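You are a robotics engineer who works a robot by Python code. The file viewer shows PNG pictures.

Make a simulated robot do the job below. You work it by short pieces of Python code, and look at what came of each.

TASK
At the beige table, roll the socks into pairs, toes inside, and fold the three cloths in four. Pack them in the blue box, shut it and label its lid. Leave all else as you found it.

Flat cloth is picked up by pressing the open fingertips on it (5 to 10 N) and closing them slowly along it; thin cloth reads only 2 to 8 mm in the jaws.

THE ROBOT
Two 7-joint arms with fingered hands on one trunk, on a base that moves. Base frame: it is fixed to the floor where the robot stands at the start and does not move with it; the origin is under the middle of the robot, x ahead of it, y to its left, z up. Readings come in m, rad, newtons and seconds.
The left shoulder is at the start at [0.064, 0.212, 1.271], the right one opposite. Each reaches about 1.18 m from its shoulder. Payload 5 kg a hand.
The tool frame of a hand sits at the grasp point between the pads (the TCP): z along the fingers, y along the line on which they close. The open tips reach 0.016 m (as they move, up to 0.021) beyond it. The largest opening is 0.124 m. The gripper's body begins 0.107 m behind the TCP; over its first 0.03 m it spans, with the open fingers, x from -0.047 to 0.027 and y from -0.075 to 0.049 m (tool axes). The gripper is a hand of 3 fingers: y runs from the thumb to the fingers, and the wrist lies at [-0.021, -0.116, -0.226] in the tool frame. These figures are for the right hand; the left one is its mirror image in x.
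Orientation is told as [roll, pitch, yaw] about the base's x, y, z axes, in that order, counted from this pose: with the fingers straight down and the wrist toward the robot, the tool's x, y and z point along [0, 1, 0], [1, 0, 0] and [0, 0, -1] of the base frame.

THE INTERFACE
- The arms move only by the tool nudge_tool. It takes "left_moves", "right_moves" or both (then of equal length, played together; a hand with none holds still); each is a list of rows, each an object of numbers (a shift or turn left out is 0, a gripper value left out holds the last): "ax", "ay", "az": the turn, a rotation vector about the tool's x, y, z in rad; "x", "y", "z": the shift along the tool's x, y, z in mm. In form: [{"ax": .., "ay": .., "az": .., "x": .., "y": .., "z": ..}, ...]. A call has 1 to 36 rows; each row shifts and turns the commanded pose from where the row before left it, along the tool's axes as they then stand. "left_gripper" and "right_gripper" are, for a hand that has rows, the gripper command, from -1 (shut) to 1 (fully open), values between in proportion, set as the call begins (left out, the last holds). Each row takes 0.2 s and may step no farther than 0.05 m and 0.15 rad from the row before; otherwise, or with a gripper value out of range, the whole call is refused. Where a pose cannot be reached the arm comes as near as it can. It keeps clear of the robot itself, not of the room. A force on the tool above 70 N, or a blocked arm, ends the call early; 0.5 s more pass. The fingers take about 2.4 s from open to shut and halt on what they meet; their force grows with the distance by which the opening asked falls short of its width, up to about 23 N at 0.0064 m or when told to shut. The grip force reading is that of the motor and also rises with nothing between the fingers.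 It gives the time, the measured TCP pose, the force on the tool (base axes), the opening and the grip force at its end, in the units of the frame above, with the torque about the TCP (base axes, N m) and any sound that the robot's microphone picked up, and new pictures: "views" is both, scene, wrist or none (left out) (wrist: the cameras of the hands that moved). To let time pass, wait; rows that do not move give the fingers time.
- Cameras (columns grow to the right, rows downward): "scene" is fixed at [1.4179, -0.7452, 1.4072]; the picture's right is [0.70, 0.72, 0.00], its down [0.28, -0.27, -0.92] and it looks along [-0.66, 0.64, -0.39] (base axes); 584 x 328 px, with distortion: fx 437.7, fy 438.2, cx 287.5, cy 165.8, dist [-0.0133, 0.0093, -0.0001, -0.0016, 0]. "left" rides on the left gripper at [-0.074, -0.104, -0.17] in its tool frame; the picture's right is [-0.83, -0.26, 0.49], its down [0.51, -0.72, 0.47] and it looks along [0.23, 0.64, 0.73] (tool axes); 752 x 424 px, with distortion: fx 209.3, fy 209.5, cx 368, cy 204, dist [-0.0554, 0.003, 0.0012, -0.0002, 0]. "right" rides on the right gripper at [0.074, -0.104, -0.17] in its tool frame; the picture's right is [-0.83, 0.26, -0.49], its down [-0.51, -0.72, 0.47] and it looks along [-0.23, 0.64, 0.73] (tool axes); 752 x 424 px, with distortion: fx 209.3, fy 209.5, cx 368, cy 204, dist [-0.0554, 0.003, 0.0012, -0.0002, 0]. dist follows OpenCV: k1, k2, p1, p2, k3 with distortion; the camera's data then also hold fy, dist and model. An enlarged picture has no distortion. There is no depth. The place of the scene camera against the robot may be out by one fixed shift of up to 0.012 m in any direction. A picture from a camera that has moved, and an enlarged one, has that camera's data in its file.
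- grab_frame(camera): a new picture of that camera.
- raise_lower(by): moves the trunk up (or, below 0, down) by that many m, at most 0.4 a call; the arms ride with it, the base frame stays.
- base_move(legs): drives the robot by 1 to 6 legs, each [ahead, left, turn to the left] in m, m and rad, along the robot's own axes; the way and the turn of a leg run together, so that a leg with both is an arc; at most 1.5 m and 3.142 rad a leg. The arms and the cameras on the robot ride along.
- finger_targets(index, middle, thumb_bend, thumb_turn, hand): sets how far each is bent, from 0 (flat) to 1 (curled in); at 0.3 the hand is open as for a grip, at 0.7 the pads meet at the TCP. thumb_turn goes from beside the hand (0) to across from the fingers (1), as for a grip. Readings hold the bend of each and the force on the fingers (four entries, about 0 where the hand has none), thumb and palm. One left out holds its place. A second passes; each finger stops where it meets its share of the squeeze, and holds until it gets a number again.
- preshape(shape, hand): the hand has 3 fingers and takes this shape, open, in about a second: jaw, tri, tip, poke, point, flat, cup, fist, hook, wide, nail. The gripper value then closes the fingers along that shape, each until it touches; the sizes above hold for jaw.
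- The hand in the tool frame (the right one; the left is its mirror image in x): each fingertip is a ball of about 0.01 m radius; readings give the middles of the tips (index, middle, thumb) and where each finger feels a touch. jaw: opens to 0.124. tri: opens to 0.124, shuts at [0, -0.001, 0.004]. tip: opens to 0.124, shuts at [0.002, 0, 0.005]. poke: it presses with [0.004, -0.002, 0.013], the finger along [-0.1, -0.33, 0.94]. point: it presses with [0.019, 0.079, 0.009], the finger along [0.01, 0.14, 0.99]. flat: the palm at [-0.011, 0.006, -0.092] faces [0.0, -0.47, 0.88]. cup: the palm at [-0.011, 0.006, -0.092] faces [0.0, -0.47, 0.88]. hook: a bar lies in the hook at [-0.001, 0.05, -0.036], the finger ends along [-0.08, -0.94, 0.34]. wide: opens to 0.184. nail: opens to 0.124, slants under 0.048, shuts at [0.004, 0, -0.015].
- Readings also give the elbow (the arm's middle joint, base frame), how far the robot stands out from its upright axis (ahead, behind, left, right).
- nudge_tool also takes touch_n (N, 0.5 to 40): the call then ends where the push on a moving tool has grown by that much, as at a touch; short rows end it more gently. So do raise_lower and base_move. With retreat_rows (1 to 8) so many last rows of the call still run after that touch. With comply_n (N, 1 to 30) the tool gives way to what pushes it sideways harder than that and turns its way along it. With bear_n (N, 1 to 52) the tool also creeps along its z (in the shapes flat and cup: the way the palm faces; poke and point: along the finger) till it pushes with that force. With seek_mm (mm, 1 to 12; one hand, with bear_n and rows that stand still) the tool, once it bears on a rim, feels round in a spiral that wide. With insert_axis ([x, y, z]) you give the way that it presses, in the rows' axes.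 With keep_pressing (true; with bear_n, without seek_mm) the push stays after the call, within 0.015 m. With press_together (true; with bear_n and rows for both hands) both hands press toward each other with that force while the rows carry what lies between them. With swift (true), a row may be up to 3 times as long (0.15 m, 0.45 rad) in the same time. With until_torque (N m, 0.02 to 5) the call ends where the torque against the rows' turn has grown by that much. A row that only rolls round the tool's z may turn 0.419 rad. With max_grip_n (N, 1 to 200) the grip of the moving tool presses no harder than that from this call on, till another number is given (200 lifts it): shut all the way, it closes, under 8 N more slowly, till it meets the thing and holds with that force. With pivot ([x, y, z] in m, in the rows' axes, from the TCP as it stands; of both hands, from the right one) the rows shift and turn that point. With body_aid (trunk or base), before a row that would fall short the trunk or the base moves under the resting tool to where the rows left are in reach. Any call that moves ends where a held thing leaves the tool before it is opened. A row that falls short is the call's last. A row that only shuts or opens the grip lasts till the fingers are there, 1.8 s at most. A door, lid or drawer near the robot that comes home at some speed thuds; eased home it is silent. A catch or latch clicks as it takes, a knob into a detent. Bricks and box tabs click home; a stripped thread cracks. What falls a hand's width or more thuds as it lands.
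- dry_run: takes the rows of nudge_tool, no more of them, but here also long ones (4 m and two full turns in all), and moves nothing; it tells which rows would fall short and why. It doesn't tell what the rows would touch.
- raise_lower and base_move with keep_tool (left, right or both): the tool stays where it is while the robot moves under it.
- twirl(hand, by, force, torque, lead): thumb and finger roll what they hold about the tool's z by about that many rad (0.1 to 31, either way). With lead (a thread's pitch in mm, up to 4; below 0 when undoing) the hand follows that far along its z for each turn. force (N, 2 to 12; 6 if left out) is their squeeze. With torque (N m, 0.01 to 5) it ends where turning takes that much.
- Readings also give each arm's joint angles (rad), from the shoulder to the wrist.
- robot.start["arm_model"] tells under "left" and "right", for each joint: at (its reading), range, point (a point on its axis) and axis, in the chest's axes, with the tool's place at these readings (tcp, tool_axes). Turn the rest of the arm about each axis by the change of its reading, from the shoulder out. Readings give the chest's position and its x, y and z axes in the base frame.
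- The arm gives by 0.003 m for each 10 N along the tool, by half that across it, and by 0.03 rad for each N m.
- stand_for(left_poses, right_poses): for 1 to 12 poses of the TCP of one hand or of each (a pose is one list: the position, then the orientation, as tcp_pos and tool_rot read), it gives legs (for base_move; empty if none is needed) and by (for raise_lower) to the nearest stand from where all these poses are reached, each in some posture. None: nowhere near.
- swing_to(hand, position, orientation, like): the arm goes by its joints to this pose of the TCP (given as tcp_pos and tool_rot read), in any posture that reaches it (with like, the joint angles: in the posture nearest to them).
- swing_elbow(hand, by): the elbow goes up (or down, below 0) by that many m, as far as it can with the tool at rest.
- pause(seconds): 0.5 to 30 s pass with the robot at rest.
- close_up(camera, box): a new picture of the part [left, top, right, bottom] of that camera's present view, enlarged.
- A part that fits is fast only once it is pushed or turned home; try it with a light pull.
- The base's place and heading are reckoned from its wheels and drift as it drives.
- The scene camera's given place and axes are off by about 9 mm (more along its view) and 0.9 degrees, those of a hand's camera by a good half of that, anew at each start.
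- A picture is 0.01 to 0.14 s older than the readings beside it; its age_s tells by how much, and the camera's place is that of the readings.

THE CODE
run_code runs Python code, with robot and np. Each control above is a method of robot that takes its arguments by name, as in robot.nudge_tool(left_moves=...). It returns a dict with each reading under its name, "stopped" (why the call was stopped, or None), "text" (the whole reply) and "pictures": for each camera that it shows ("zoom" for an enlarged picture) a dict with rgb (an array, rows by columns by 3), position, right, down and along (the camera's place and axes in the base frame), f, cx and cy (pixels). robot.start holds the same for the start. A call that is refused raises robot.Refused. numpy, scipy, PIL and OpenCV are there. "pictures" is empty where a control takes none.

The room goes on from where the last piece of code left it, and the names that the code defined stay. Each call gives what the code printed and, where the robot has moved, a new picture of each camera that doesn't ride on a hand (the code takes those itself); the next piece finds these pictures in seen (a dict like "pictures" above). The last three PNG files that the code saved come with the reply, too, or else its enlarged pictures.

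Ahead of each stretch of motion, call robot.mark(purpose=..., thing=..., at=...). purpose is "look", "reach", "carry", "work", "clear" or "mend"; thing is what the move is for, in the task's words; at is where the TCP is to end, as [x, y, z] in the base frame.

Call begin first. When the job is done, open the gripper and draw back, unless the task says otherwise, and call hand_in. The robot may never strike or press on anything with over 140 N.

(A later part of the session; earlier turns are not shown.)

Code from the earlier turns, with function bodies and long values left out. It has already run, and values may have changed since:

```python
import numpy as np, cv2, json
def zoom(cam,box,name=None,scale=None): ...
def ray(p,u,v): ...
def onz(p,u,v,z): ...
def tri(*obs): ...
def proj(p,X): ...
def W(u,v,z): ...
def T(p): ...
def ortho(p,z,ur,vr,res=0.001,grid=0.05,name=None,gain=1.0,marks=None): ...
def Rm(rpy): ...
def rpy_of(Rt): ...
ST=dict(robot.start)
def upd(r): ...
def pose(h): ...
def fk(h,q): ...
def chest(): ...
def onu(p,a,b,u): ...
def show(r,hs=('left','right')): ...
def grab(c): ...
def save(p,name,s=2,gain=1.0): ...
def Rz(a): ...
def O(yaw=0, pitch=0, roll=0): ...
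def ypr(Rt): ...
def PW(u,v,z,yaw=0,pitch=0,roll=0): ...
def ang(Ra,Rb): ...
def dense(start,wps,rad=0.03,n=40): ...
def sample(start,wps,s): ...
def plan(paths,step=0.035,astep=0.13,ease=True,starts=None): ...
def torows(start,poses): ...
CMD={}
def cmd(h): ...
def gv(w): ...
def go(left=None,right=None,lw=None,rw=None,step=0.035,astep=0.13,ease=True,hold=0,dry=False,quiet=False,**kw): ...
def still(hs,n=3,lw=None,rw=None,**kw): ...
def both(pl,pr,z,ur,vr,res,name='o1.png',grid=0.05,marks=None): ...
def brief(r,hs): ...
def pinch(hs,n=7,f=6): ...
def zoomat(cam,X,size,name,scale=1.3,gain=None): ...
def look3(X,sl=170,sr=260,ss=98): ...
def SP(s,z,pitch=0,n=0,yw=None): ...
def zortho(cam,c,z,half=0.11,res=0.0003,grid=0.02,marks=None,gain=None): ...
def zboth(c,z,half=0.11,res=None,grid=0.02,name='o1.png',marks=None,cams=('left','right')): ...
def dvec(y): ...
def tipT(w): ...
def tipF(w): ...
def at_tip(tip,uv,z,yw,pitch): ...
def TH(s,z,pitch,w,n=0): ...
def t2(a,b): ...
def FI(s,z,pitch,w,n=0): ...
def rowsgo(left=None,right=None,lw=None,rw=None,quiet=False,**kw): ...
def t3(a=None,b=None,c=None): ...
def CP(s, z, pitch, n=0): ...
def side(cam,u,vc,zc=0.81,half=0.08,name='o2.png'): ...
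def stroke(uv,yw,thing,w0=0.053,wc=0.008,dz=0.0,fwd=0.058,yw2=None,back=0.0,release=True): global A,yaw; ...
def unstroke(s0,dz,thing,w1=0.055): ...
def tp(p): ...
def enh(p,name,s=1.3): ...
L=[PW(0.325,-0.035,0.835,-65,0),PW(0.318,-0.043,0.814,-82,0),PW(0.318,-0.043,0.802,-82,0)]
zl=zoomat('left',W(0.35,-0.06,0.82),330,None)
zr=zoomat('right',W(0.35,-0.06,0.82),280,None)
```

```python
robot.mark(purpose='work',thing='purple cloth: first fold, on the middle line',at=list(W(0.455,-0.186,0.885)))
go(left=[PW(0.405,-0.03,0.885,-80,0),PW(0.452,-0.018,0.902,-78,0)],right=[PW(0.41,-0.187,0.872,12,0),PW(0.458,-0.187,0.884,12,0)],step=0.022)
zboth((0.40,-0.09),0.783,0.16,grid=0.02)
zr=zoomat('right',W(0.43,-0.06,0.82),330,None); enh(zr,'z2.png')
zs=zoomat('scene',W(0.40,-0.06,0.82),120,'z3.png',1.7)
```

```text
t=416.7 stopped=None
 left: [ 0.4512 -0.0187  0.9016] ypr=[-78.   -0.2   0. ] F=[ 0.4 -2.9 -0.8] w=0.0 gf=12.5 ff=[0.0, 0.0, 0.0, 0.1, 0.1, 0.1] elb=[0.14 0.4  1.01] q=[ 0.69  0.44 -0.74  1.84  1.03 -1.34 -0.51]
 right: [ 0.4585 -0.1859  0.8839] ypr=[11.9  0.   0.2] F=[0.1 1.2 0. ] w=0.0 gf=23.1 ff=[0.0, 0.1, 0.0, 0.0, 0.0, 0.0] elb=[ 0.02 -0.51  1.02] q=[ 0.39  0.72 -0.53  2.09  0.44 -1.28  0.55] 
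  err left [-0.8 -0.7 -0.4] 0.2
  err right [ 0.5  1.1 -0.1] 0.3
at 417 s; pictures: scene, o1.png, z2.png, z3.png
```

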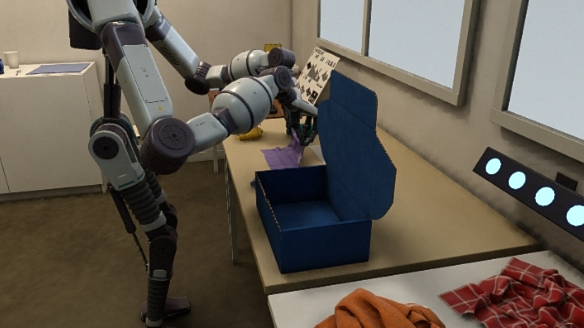

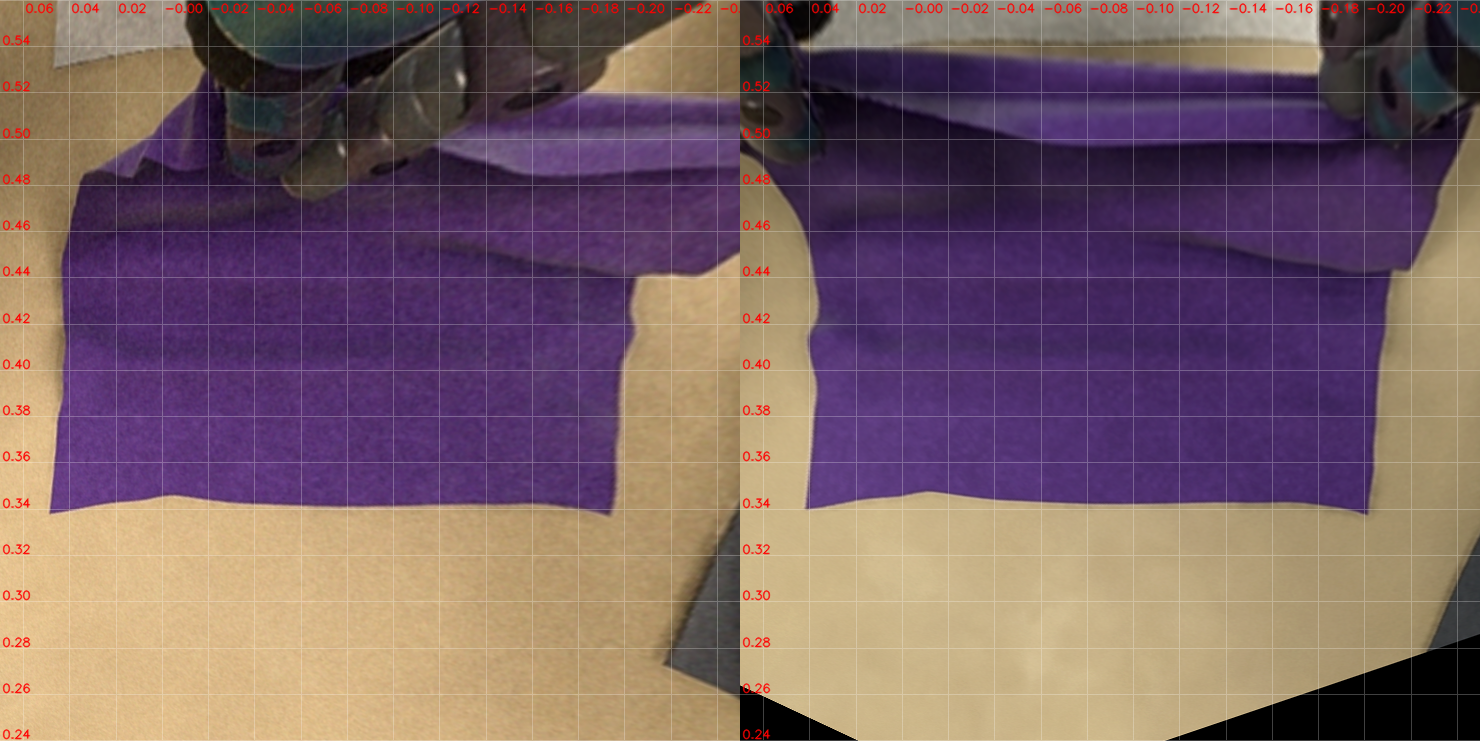

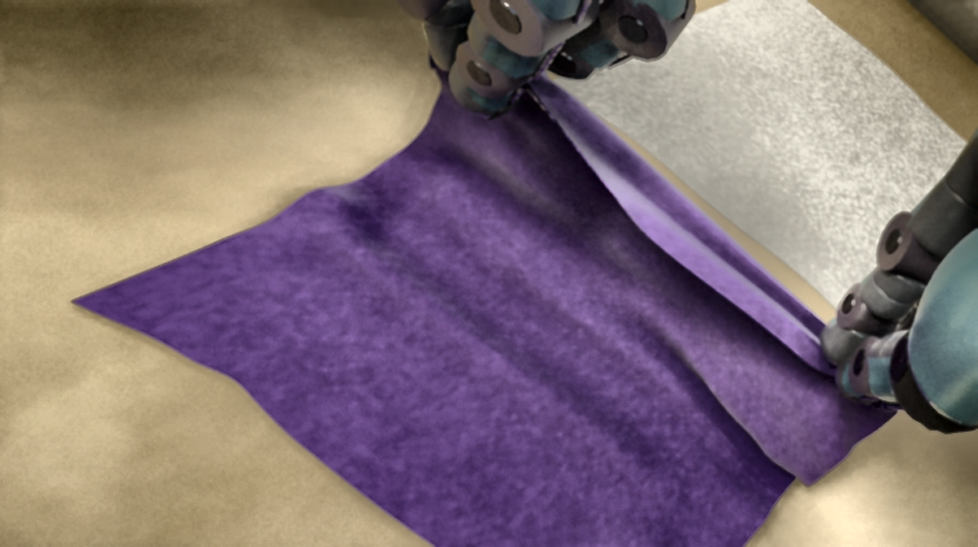

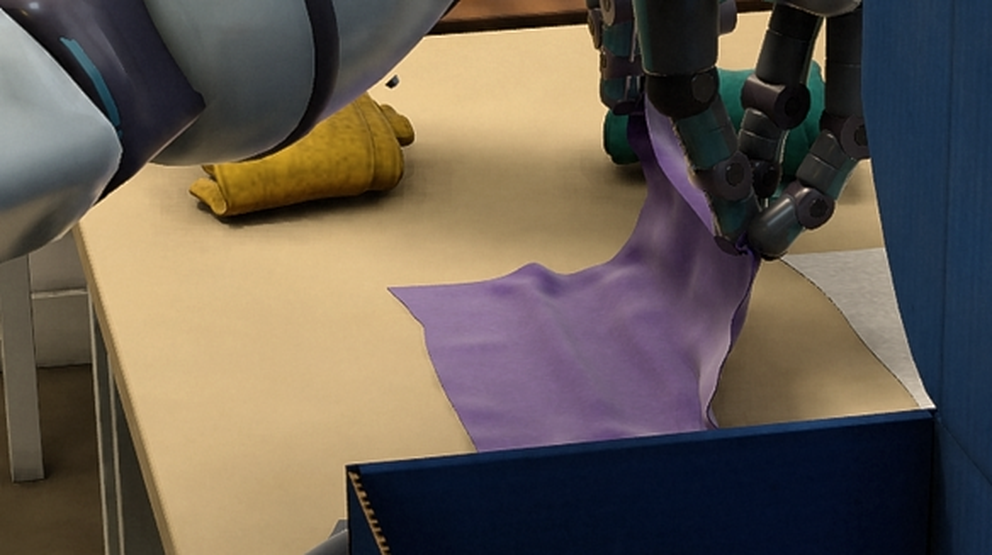

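```python
robot.mark(purpose='work',thing='purple cloth: first fold',at=list(W(0.352,-0.19,0.80)))
L=[PW(0.465,-0.021,0.922,-78,0),PW(0.41,-0.010,0.893,-78,0),PW(0.365,0.0,0.858,-78,0),PW(0.348,-0.012,0.828,-78,0),PW(0.345,-0.024,0.812,-78,0)]
R=[PW(0.470,-0.187,0.912,12,0),PW(0.418,-0.176,0.885,12,-5),PW(0.372,-0.166,0.850,12,-10),PW(0.355,-0.178,0.821,12,-12),PW(0.351,-0.190,0.805,12,-12)]
go(left=L,right=R,step=[0.02,0.025,0.022,0.016,0.012])
zboth((0.40,-0.08),0.785,0.16,grid=0.02)
zr=zoomat('right',W(0.38,-0.04,0.80),330,None); enh(zr,'z2.png')
zs=zoomat('scene',W(0.40,-0.06,0.80),120,'z3.png',1.7)
```

```text
t=420.1 stopped=None
 left: [ 0.3456 -0.024   0.8126] ypr=[-77.9  -0.1   0.1] F=[ 0.7 -1.9 -0.4] w=0.0 gf=11.9 ff=[0.0, 0.0, 0.0, 0.0, 0.0, 0.0] elb=[0.05 0.42 0.97] q=[ 0.46  0.5  -0.79  1.97  0.88 -1.21 -0.48]
 right: [ 0.3512 -0.1921  0.8045] ypr=[ 12.1 -12.1   0. ] F=[0.4 0.3 0.8] w=0.0 gf=23.6 ff=[0.0, 0.0, 0.0, 0.0, 0.0, 0.1] elb=[-0.14 -0.54  1.02] q=[-0.04  0.78 -0.48  2.21  0.03 -0.88  0.73] 
  err left [ 0.6 -0.   0.6] 0.2
  err right [ 0.2 -2.1 -0.5] 0.1
at 420 s; pictures: scene, o1.png, z2.png, z3.png
```

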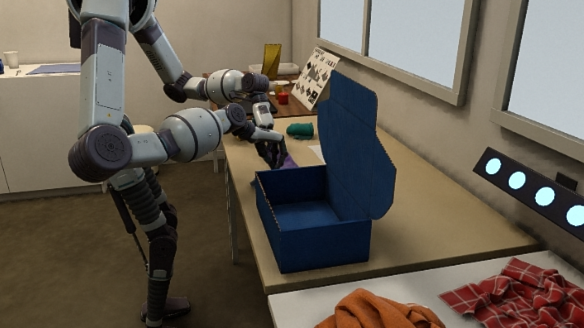

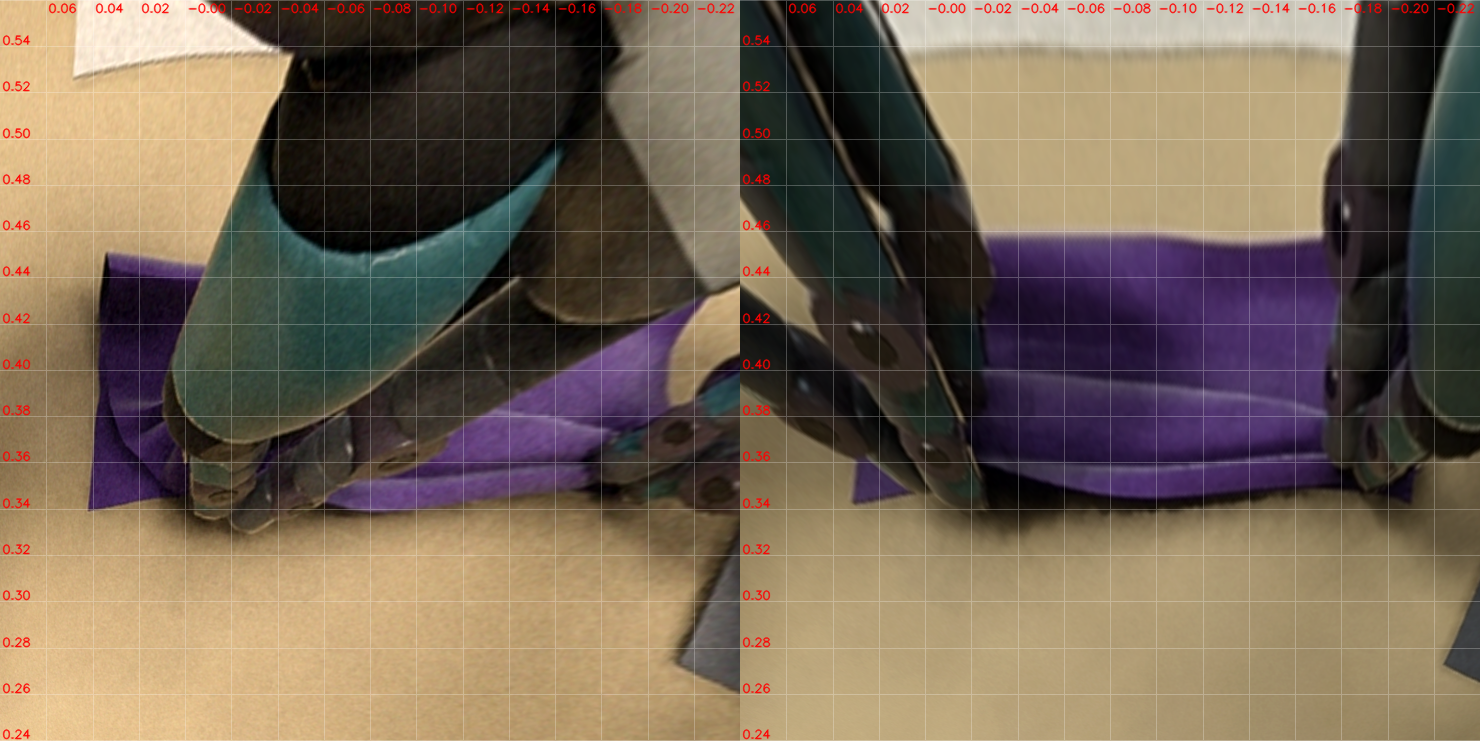

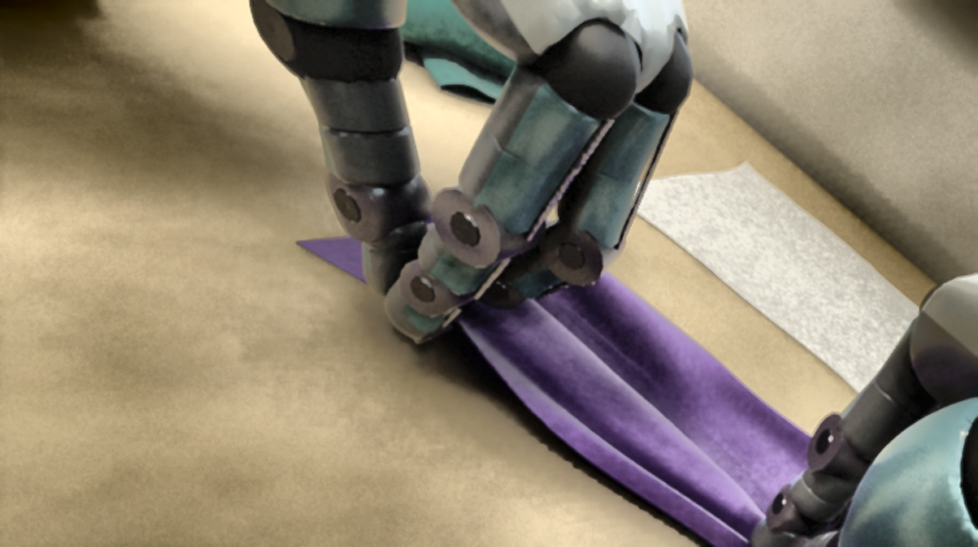

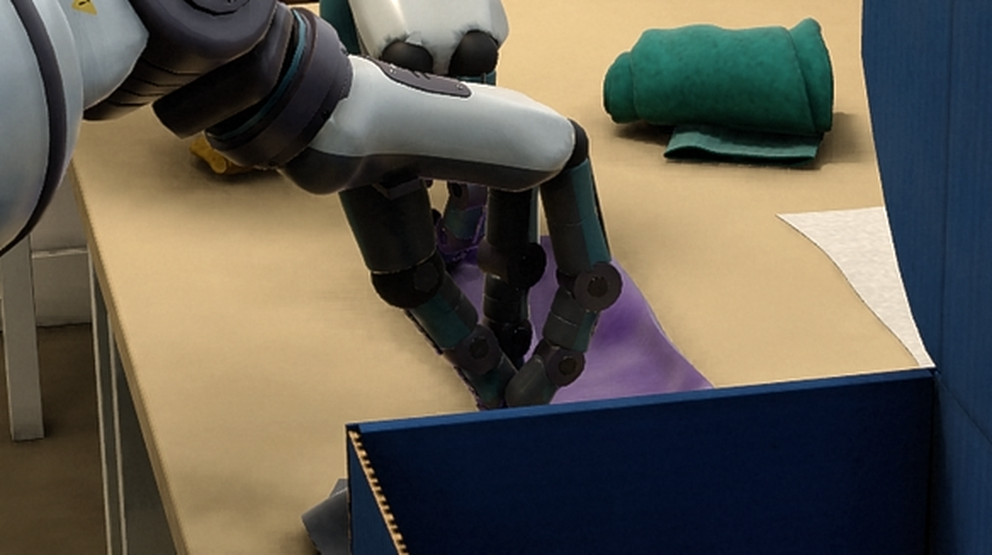

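```python
robot.mark(purpose='clear',thing='purple cloth',at=list(W(0.345,-0.192,0.86)))
L=[PW(0.345,-0.022,0.807,-78,0),PW(0.344,-0.017,0.804,-78,-3),PW(0.343,-0.012,0.805,-78,-5),PW(0.342,-0.007,0.808,-78,-5),PW(0.342,-0.003,0.825,-78,-3),PW(0.342,0.0,0.85,-78,0),PW(0.342,0.0,0.87,-78,0)]
R=[PW(0.350,-0.192,0.804,12,-12),PW(0.348,-0.192,0.805,12,-10),PW(0.346,-0.192,0.809,12,-8),PW(0.343,-0.192,0.82,12,-5),PW(0.342,-0.192,0.838,12,-2),PW(0.342,-0.192,0.853,12,0),PW(0.342,-0.192,0.862,12,0)]
rowsgo(left=L,right=R,lw=0.045,rw=0.04,max_grip_n=200)
zboth((0.40,-0.08),0.785,0.16,grid=0.02)
zr=zoomat('right',W(0.39,-0.06,0.79),330,None); enh(zr,'z2.png')
zl=zoomat('left',W(0.39,-0.03,0.79),330,None); enh(zl,'z1.png')
```

```text
t=422.2 stopped=None
 left: [0.3418 0.0006 0.87  ] ypr=[-77.9   0.2   0.1] F=[ 0.4 -0.6 -0.5] w=0.0429 gf=0.0 ff=[0.0, 0.0, 0.0, 0.1, 0.0, 0.0] elb=[0.06 0.45 0.99] q=[ 0.5   0.56 -0.75  2.07  0.94 -1.29 -0.43]
 right: [ 0.3416 -0.191   0.8627] ypr=[12.1  0.1 -0.2] F=[ 0.1 -1.3  0. ] w=0.04 gf=0.0 ff=[0.0, 0.1, 0.1, 0.0, 0.0, 0.0] elb=[-0.07 -0.55  1.04] q=[ 0.14  0.84 -0.51  2.3   0.32 -1.23  0.67]
at 422 s; pictures: scene, o1.png, z2.png, z1.png
```

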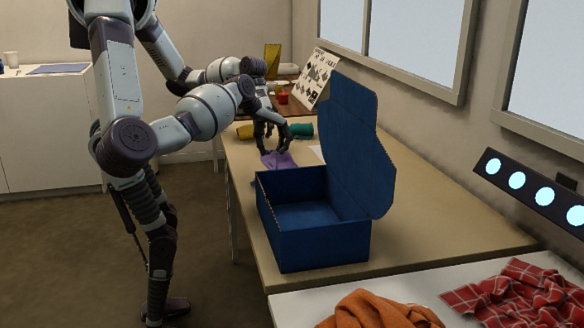

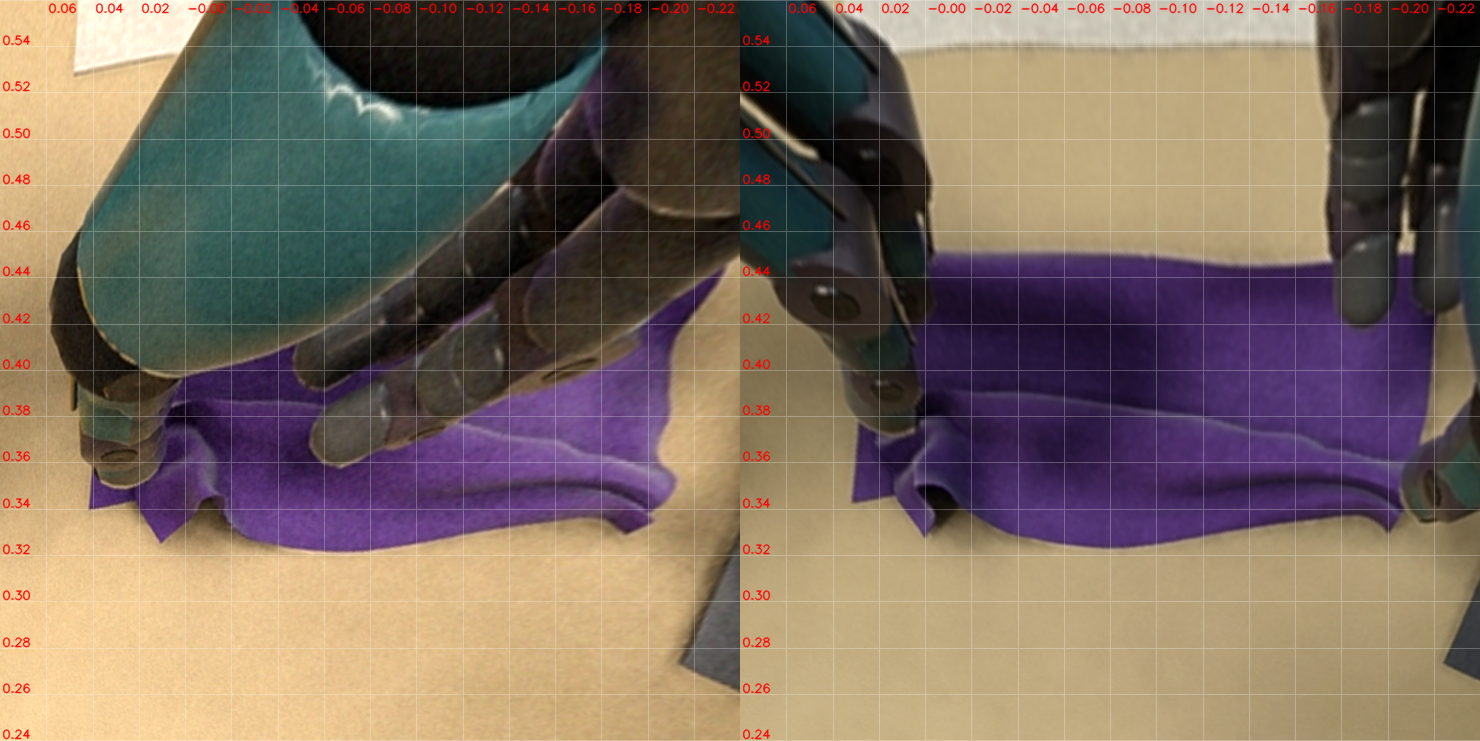

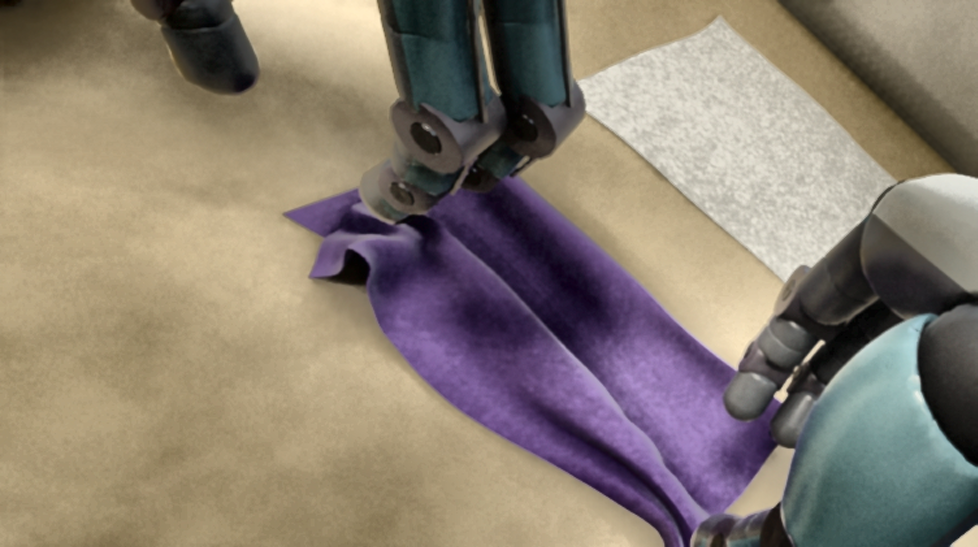

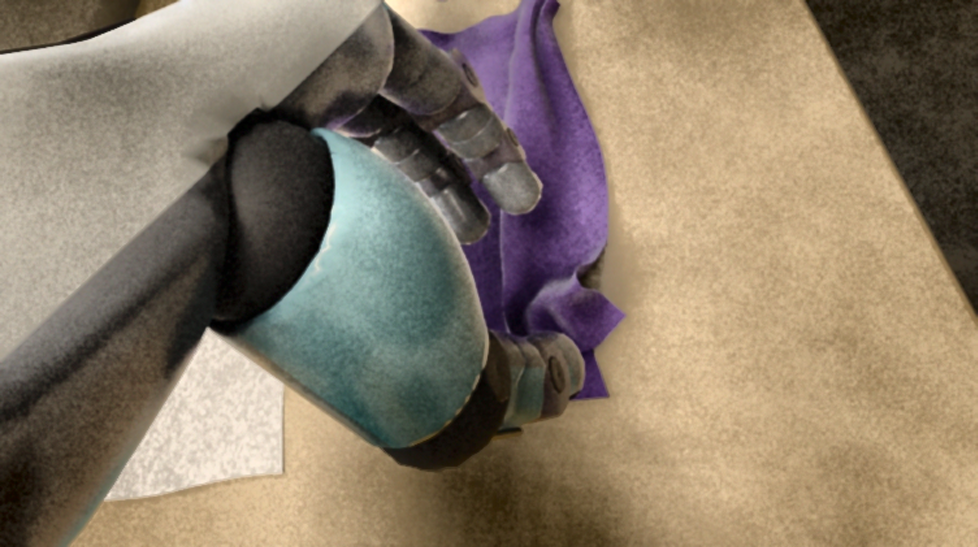

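```python
pl=grab('left'); pr=grab('right'); ps=grab('scene')
save(pl,'l.png',1.6,1.3); save(pr,'r.png',1.6); zs=zoomat('scene',W(0.48,-0.40,1.0),260,'z3.png',1.7)
```

```text
at 422 s; pictures: l.png, r.png, z3.png
```

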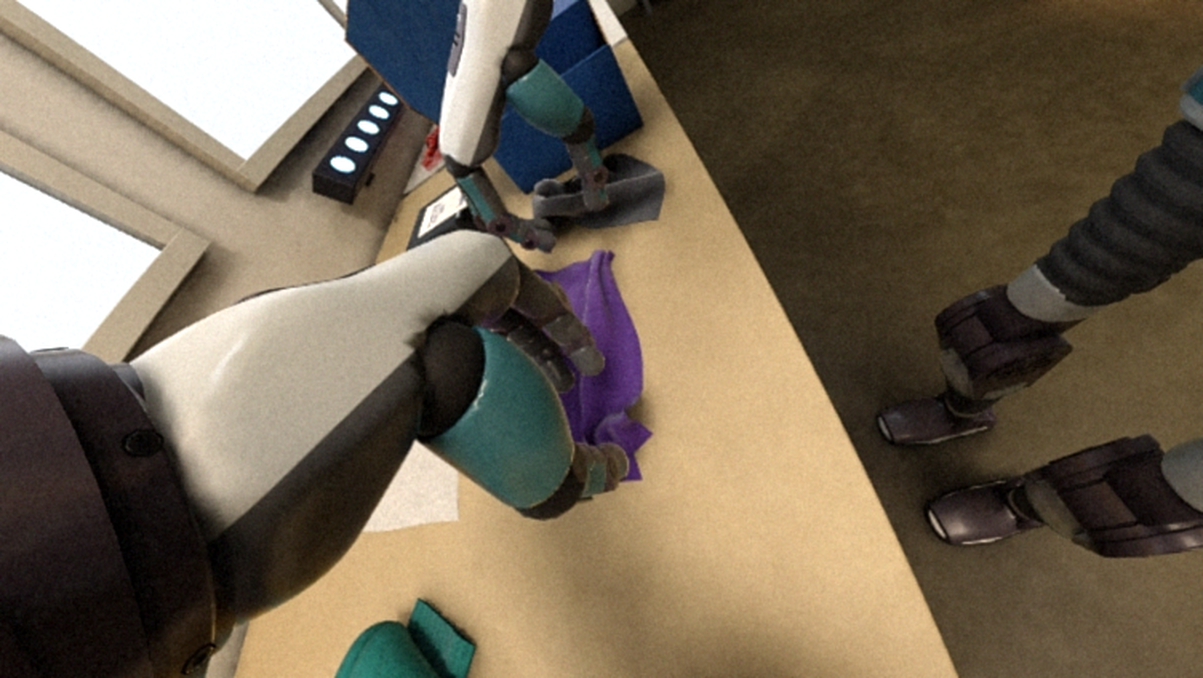

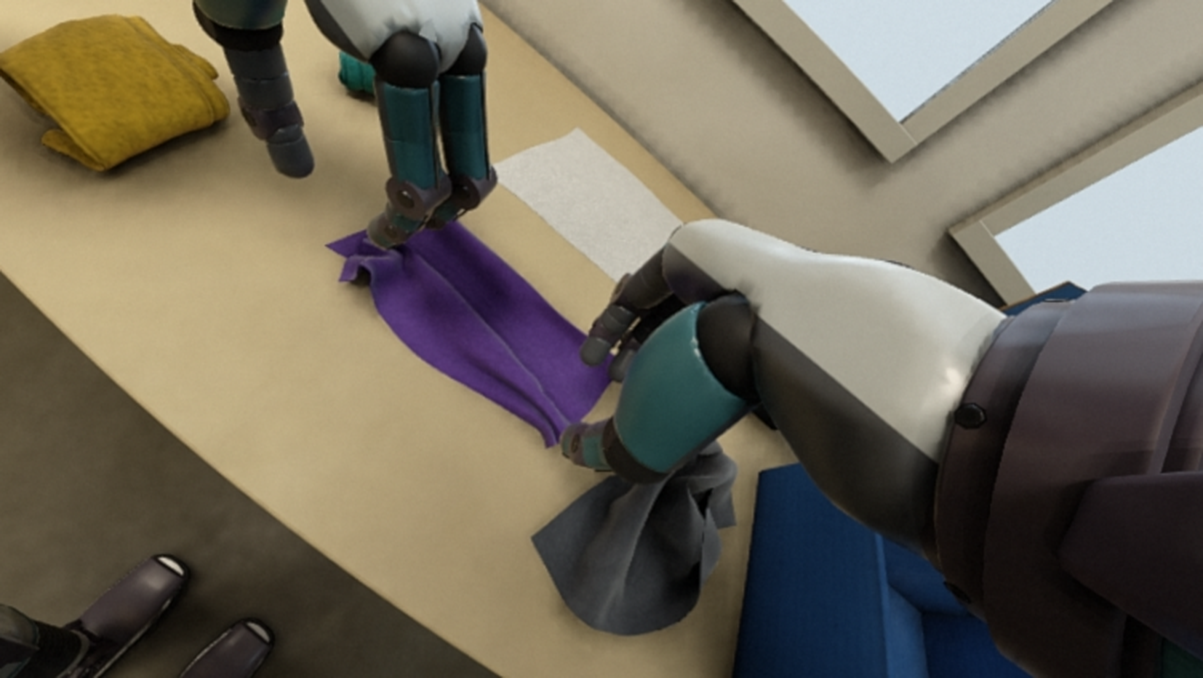

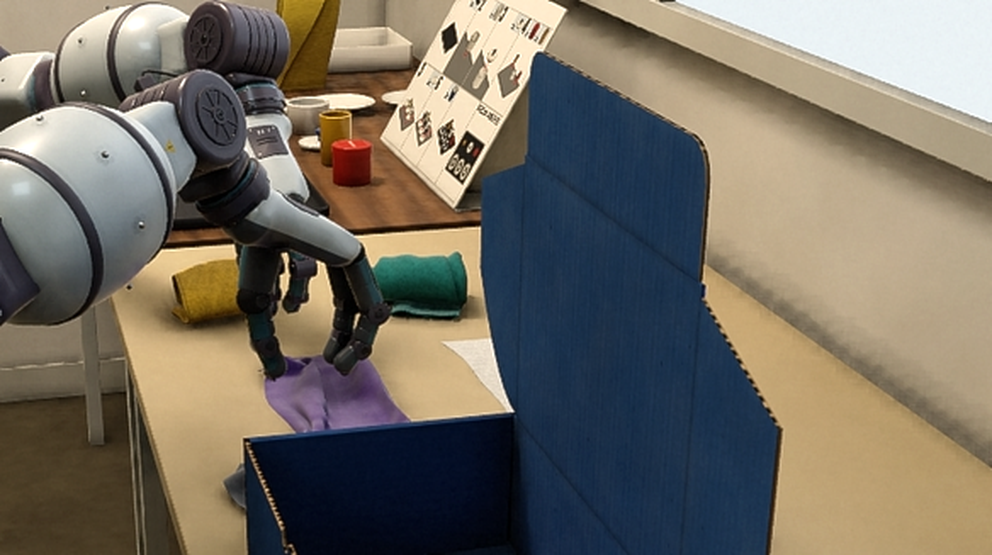

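```python
print(T(tri((zs,483/1.7,178/1.7),(pr,1070/1.6,281/1.6))[0]),tri((zs,483/1.7,178/1.7),(pr,1070/1.6,281/1.6))[1])
print(T(tri((zs,482/1.7,268/1.7),(pl,345/1.6,38/1.6))[0]),tri((zs,482/1.7,268/1.7),(pl,345/1.6,38/1.6))[1])
print(T(tri((pr,1070/1.6,281/1.6),(pl,345/1.6,38/1.6))[0]),tri((pr,1070/1.6,281/1.6),(pl,345/1.6,38/1.6))[1])
print(T(tri((zs,482/1.7,268/1.7),(pr,1070/1.6,281/1.6))[0]),tri((zs,482/1.7,268/1.7),(pr,1070/1.6,281/1.6))[1])
def armpts(h):
    c,Rc=chest(); _,_,pts,_=fk(h,ST[h+'_joint angles']); return np.array([T(c+Rc@p) for p in pts])
print(armpts('right'))
r=go(left=[PW(0.66,0.017,0.85,-20,0)],right=[PW(0.66,-0.187,0.845,5,0)],dry=True)
```

```text
[ 0.4806 -0.3505  1.0657] [0.0045, 0.0045]
[ 0.4777 -0.3864  1.0393] [0.0328, 0.0328]
[ 0.4682 -0.3418  1.0638] [0.0036, 0.0036]
[ 0.4792 -0.3627  1.0316] [0.0315, 0.0315]
[[-0.1031 -0.1237  1.3726]
 [-0.1029 -0.2074  1.3726]
 [-0.1035 -0.3142  1.2766]
 [-0.0738 -0.5513  1.0393]
 [ 0.0384 -0.4583  1.0367]
 [ 0.233  -0.2355  1.0882]
 [ 0.2653 -0.2288  1.0442]]
11 rows: every row is in reach
left fingertips at the last pose, as now bent (base frame): [[0.351, 0.591, 0.844], [0.335, 0.61, 0.844], [0.295, 0.556, 0.845]]
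right fingertips at the last pose, as now bent (base frame): [[0.502, 0.504, 0.841], [0.524, 0.494, 0.841], [0.483, 0.446, 0.843]]
at 422 s; pictures: scene
```

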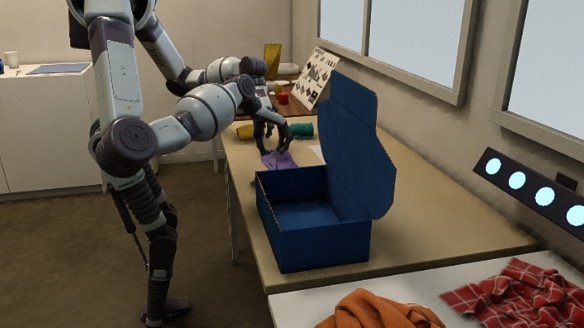

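```python
robot.mark(purpose='reach',thing='white cloth: ends of its middle line',at=list(W(0.663,-0.187,0.795)))
r=upd(robot.swing_elbow(hand='right',by=-0.11)); brief(r,['right'])
go(left=[PW(0.46,0.012,0.875,-48,0),PW(0.60,0.017,0.86,-20,0)],right=[PW(0.47,-0.185,0.868,8,0),PW(0.60,-0.185,0.855,4,0)],lw=0.056,rw=0.056)
print(armpts('right'))
zboth((0.66,-0.085),0.783,0.17,grid=0.02)
```

```text
t=424.1 stopped=None
 right: [ 0.3413 -0.1913  0.8619] ypr=[12.2  0.1 -0.1] F=[ 0.2 -1.3 -0.1] w=0.04 gf=0.1 ff=[0.0, 0.1, 0.0, 0.0, 0.0, 0.1] elb=[-0.15 -0.39  0.93] q=[-0.04  0.39 -0.14  2.3   0.27 -1.38  0.18] 
t=426.5 stopped=None
 left: [0.6004 0.0173 0.8593] ypr=[-20.    0.3  -0.1] F=[ 0.9 -0.4 -0.5] w=0.0536 gf=0.1 ff=[0.1, 0.0, 0.1, 0.1, 0.1, 0.0] elb=[0.14 0.31 0.97] q=[ 0.64  0.24 -0.58  1.63  0.31 -1.28  0.26]
 right: [ 0.6002 -0.1861  0.8561] ypr=[ 4.  -0.2  0.1] F=[ 0.  -2.  -0.2] w=0.0548 gf=0.1 ff=[0.0, 0.0, 0.1, 0.1, 0.0, 0.0] elb=[ 0.08 -0.32  0.94] q=[ 0.47  0.25 -0.22  1.72  0.2  -1.33  0.19] 
  err left [ 0.4  0.3 -0.7] 0.3
  err right [ 0.2 -1.1  1.1] 0.2
[[-0.1031 -0.124   1.3726]
 [-0.1029 -0.2077  1.3726]
 [-0.0589 -0.243   1.2406]
 [ 0.0776 -0.3179  0.9419]
 [ 0.2188 -0.2905  0.9652]
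 [ 0.4856 -0.2162  1.0814]
 [ 0.5188 -0.2138  1.0376]]
at 426 s; pictures: scene, o1.png
```

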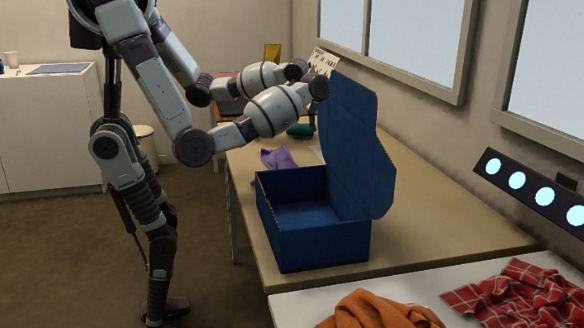

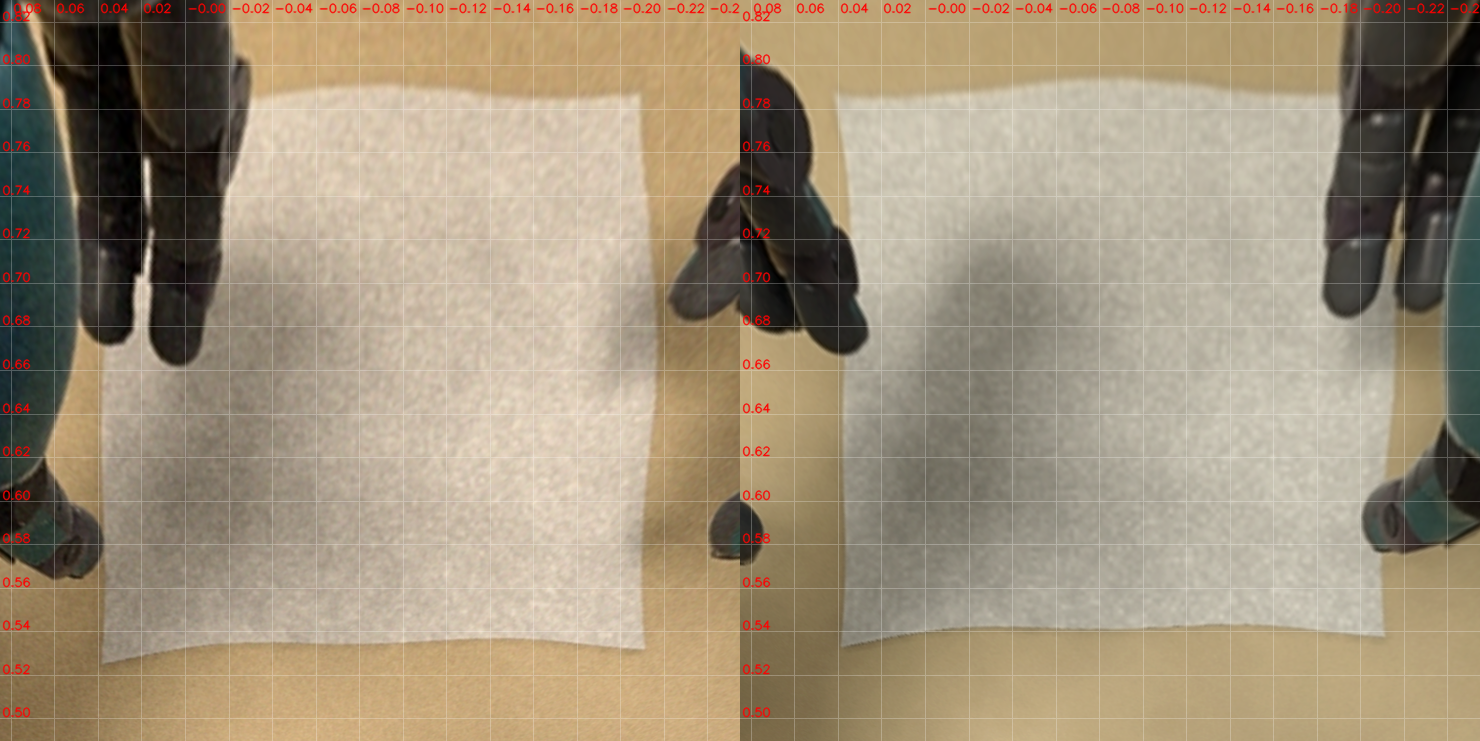

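```python
def cpinch(hs,w,f=7,g=14):
    still(hs,2,bear_n=f)
    n=int(np.ceil(w/0.0055))+1
    k={('left' if h=='left' else 'right')+'_gripper':-1.0 for h in hs}
    r=upd(robot.nudge_tool(**{h+'_moves':[dict(z=0.0)]*n for h in hs},**k,bear_n=f,max_grip_n=7)); brief(r,hs)
    r=upd(robot.nudge_tool(**{h+'_moves':[dict(z=0.0)]*2 for h in hs},**k,bear_n=f-2,max_grip_n=g)); brief(r,hs)
    for h in hs: CMD.pop(h,None)
go(left=[PW(0.648,0.009,0.832,-15,0),PW(0.656,0.008,0.813,-15,0),PW(0.656,0.008,0.802,-15,0)],right=[PW(0.655,-0.186,0.826,4,0.5),PW(0.664,-0.186,0.807,4,0.5),PW(0.664,-0.186,0.796,4,0.5)],step=[0.03,0.018,0.008],quiet=True)
robot.mark(purpose='work',thing='white cloth: first fold',at=list(W(0.55,-0.186,0.80)))
cpinch(['left','right'],0.055)
go(left=[PW(0.657,0.008,0.815,-15,0),PW(0.66,0.008,0.856,-15,0)],right=[PW(0.664,-0.186,0.809,4,0),PW(0.665,-0.186,0.85,4,0)],step=[0.008,0.02])
print(armpts('right'))
zl=zoomat('left',W(0.66,-0.15,0.81),330,'z1.png',gain=1.1); zr=zoomat('right',W(0.66,-0.02,0.81),330,'z2.png',gain=1.1)
```

```text
t=429.0 stopped=None
 left: [0.656  0.0078 0.8003] ypr=[-15.   -0.4  -0.1] F=[ 1.5 -0.2  9.2] w=0.0562 gf=0.0 ff=[0.5, 0.1, 0.0, 0.0, 1.4, 0.1] elb=[0.18 0.3  1.  ] q=[ 0.74  0.22 -0.71  1.37  0.29 -1.09  0.4 ]
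 right: [ 0.6641 -0.186   0.7928] ypr=[ 4.   0.3 -0.2] F=[ 1.  -2.4  5.9] w=0.0551 gf=0.0 ff=[1.7, 0.0, 0.0, 0.0, 0.3, 0.0] elb=[ 0.12 -0.3   0.96] q=[ 0.57  0.21 -0.25  1.42  0.2  -1.15  0.15] 
t=431.7 stopped=None
 left: [0.6549 0.0077 0.8012] ypr=[-15.1  -0.4  -0.3] F=[ 0.7 -1.7  8. ] w=0.0 gf=0.1 ff=[0.1, 0.0, 0.0, 0.0, 3.1, 0.0] elb=[0.18 0.3  1.  ] q=[ 0.74  0.23 -0.71  1.37  0.3  -1.1   0.4 ]
 right: [ 0.6636 -0.1852  0.794 ] ypr=[ 4.   0.4 -0. ] F=[ 0.8 -0.7  7.3] w=0.0 gf=3.4 ff=[0.0, 0.0, 0.0, 0.1, 6.2, 0.0] elb=[ 0.12 -0.3   0.96] q=[ 0.57  0.21 -0.24  1.42  0.2  -1.15  0.15] 
t=432.5 stopped=None
 left: [0.6547 0.0076 0.8013] ypr=[-15.1  -0.1  -0.2] F=[-0.3 -1.7  5.9] w=0.0 gf=14.0 ff=[0.0, 0.0, 0.1, 0.0, 3.1, 0.1] elb=[0.18 0.3  1.  ] q=[ 0.74  0.23 -0.71  1.38  0.3  -1.1   0.4 ]
 right: [ 0.6638 -0.1855  0.7937] ypr=[4.  0.6 0. ] F=[ 0.3 -0.2  4. ] w=0.0 gf=13.3 ff=[0.0, 0.1, 0.0, 0.0, 2.6, 0.0] elb=[ 0.12 -0.3   0.96] q=[ 0.57  0.21 -0.24  1.42  0.2  -1.16  0.15] 
t=434.8 stopped=None
 left: [0.6611 0.0085 0.8524] ypr=[-15.    0.1   0.4] F=[ 1.  -0.9 -0.5] w=0.0 gf=13.8 ff=[0.0, 0.0, 0.0, 0.0, 0.1, 0.0] elb=[0.19 0.3  1.01] q=[ 0.78  0.23 -0.69  1.44  0.31 -1.2   0.4 ]
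 right: [ 0.6647 -0.1867  0.8465] ypr=[ 4.1  0.1 -0.2] F=[-0.1 -1.6  0.1] w=0.0 gf=13.7 ff=[0.1, 0.1, 0.0, 0.1, 0.0, 0.0] elb=[ 0.13 -0.3   0.96] q=[ 0.59  0.22 -0.24  1.51  0.21 -1.26  0.16] 
  err left [ 1.1  0.5 -3.6] 0.4
  err right [-0.3 -0.7 -3.5] 0.2
[[-0.1036 -0.1241  1.3731]
 [-0.1033 -0.2078  1.3731]
 [-0.043  -0.239   1.2467]
 [ 0.1301 -0.3033  0.965 ]
 [ 0.2736 -0.2808  0.9772]
 [ 0.551  -0.2154  1.072 ]
 [ 0.5838 -0.2132  1.028 ]]
at 435 s; pictures: scene, z1.png, z2.png
```

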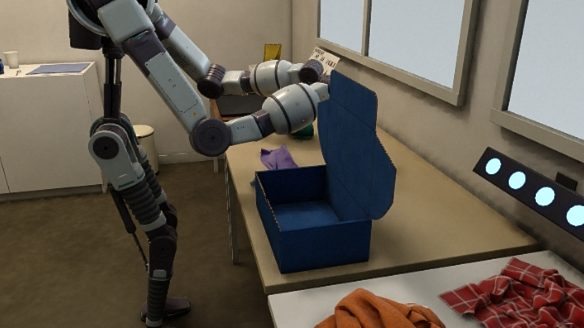

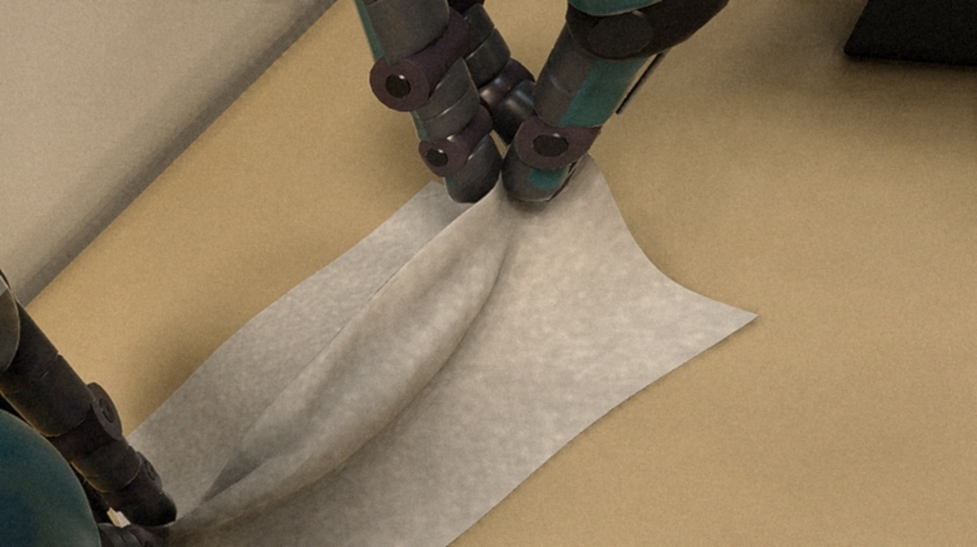

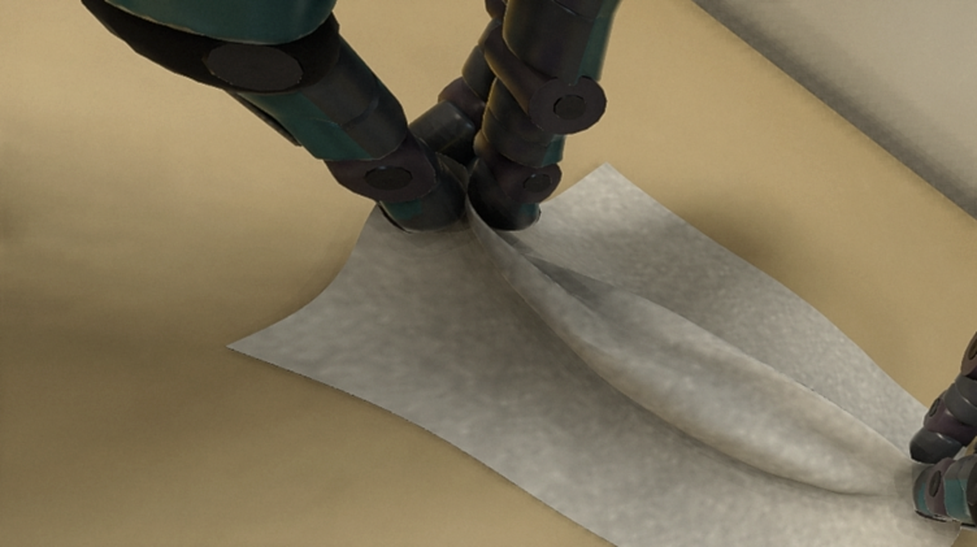

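```python
path=[(0.678,0.93),(0.668,0.912),(0.622,0.864),(0.568,0.816),(0.546,0.803),(0.547,0.798)]
go(left=[PW(u-0.006,0.011,z+0.007,-15,0) for u,z in path],right=[PW(u,-0.188,z,4,0) for u,z in path],step=[0.028,0.02,0.022,0.022,0.016,0.008])
robot.mark(purpose='clear',thing='white cloth',at=list(W(0.53,-0.188,0.86)))
path=[(0.546,0.799),(0.545,0.802),(0.544,0.812),(0.54,0.832),(0.532,0.852),(0.528,0.86)]
rowsgo(left=[PW(u-0.006,0.011,z+0.007,-15,0) for u,z in path],right=[PW(u,-0.188,z,4,0) for u,z in path],lw=0.04,rw=0.04)
zboth((0.58,-0.085),0.785,0.17,grid=0.02)
zl=zoomat('left',W(0.60,-0.15,0.79),330,None); enh(zl,'z1.png'); zr=zoomat('right',W(0.60,-0.02,0.79),330,None); enh(zr,'z2.png')
```

```text
t=438.8 stopped=None
 left: [0.5403 0.0104 0.8049] ypr=[-15.    0.   -0.1] F=[ 1.  -0.7 -0.7] w=0.0 gf=14.0 ff=[0.0, 0.1, 0.0, 0.1, 0.0, 0.0] elb=[0.1  0.34 0.96] q=[ 0.55  0.32 -0.72  1.72  0.21 -1.23  0.5 ]
 right: [ 0.5482 -0.1875  0.7974] ypr=[ 3.7 -0.2 -0.2] F=[ 0.1 -1.5 -0.1] w=0.0 gf=14.0 ff=[0.1, 0.0, 0.1, 0.0, 0.0, 0.1] elb=[ 0.02 -0.32  0.92] q=[ 0.33  0.26 -0.22  1.76  0.17 -1.24  0.21] 
  err left [-0.7 -0.6 -0.1] 0.1
  err right [ 1.2  0.5 -0.6] 0.4
t=440.7 stopped=None
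 left: [0.5218 0.0122 0.8668] ypr=[-15.   -0.1  -0.1] F=[ 1.  -0.5 -0.4] w=0.0381 gf=0.1 ff=[0.0, 0.1, 0.0, 0.0, 0.1, 0.0] elb=[0.11 0.36 0.97] q=[ 0.57  0.34 -0.7   1.85  0.24 -1.36  0.52]
 right: [ 0.5281 -0.1875  0.8606] ypr=[4.2 0.1 0. ] F=[ 0.3 -1.8  0.1] w=0.0363 gf=0.1 ff=[0.0, 0.0, 0.1, 0.0, 0.0, 0.0] elb=[ 0.02 -0.33  0.93] q=[ 0.34  0.28 -0.2   1.91  0.2  -1.39  0.22]
at 441 s; pictures: scene, o1.png, z1.png, z2.png
```

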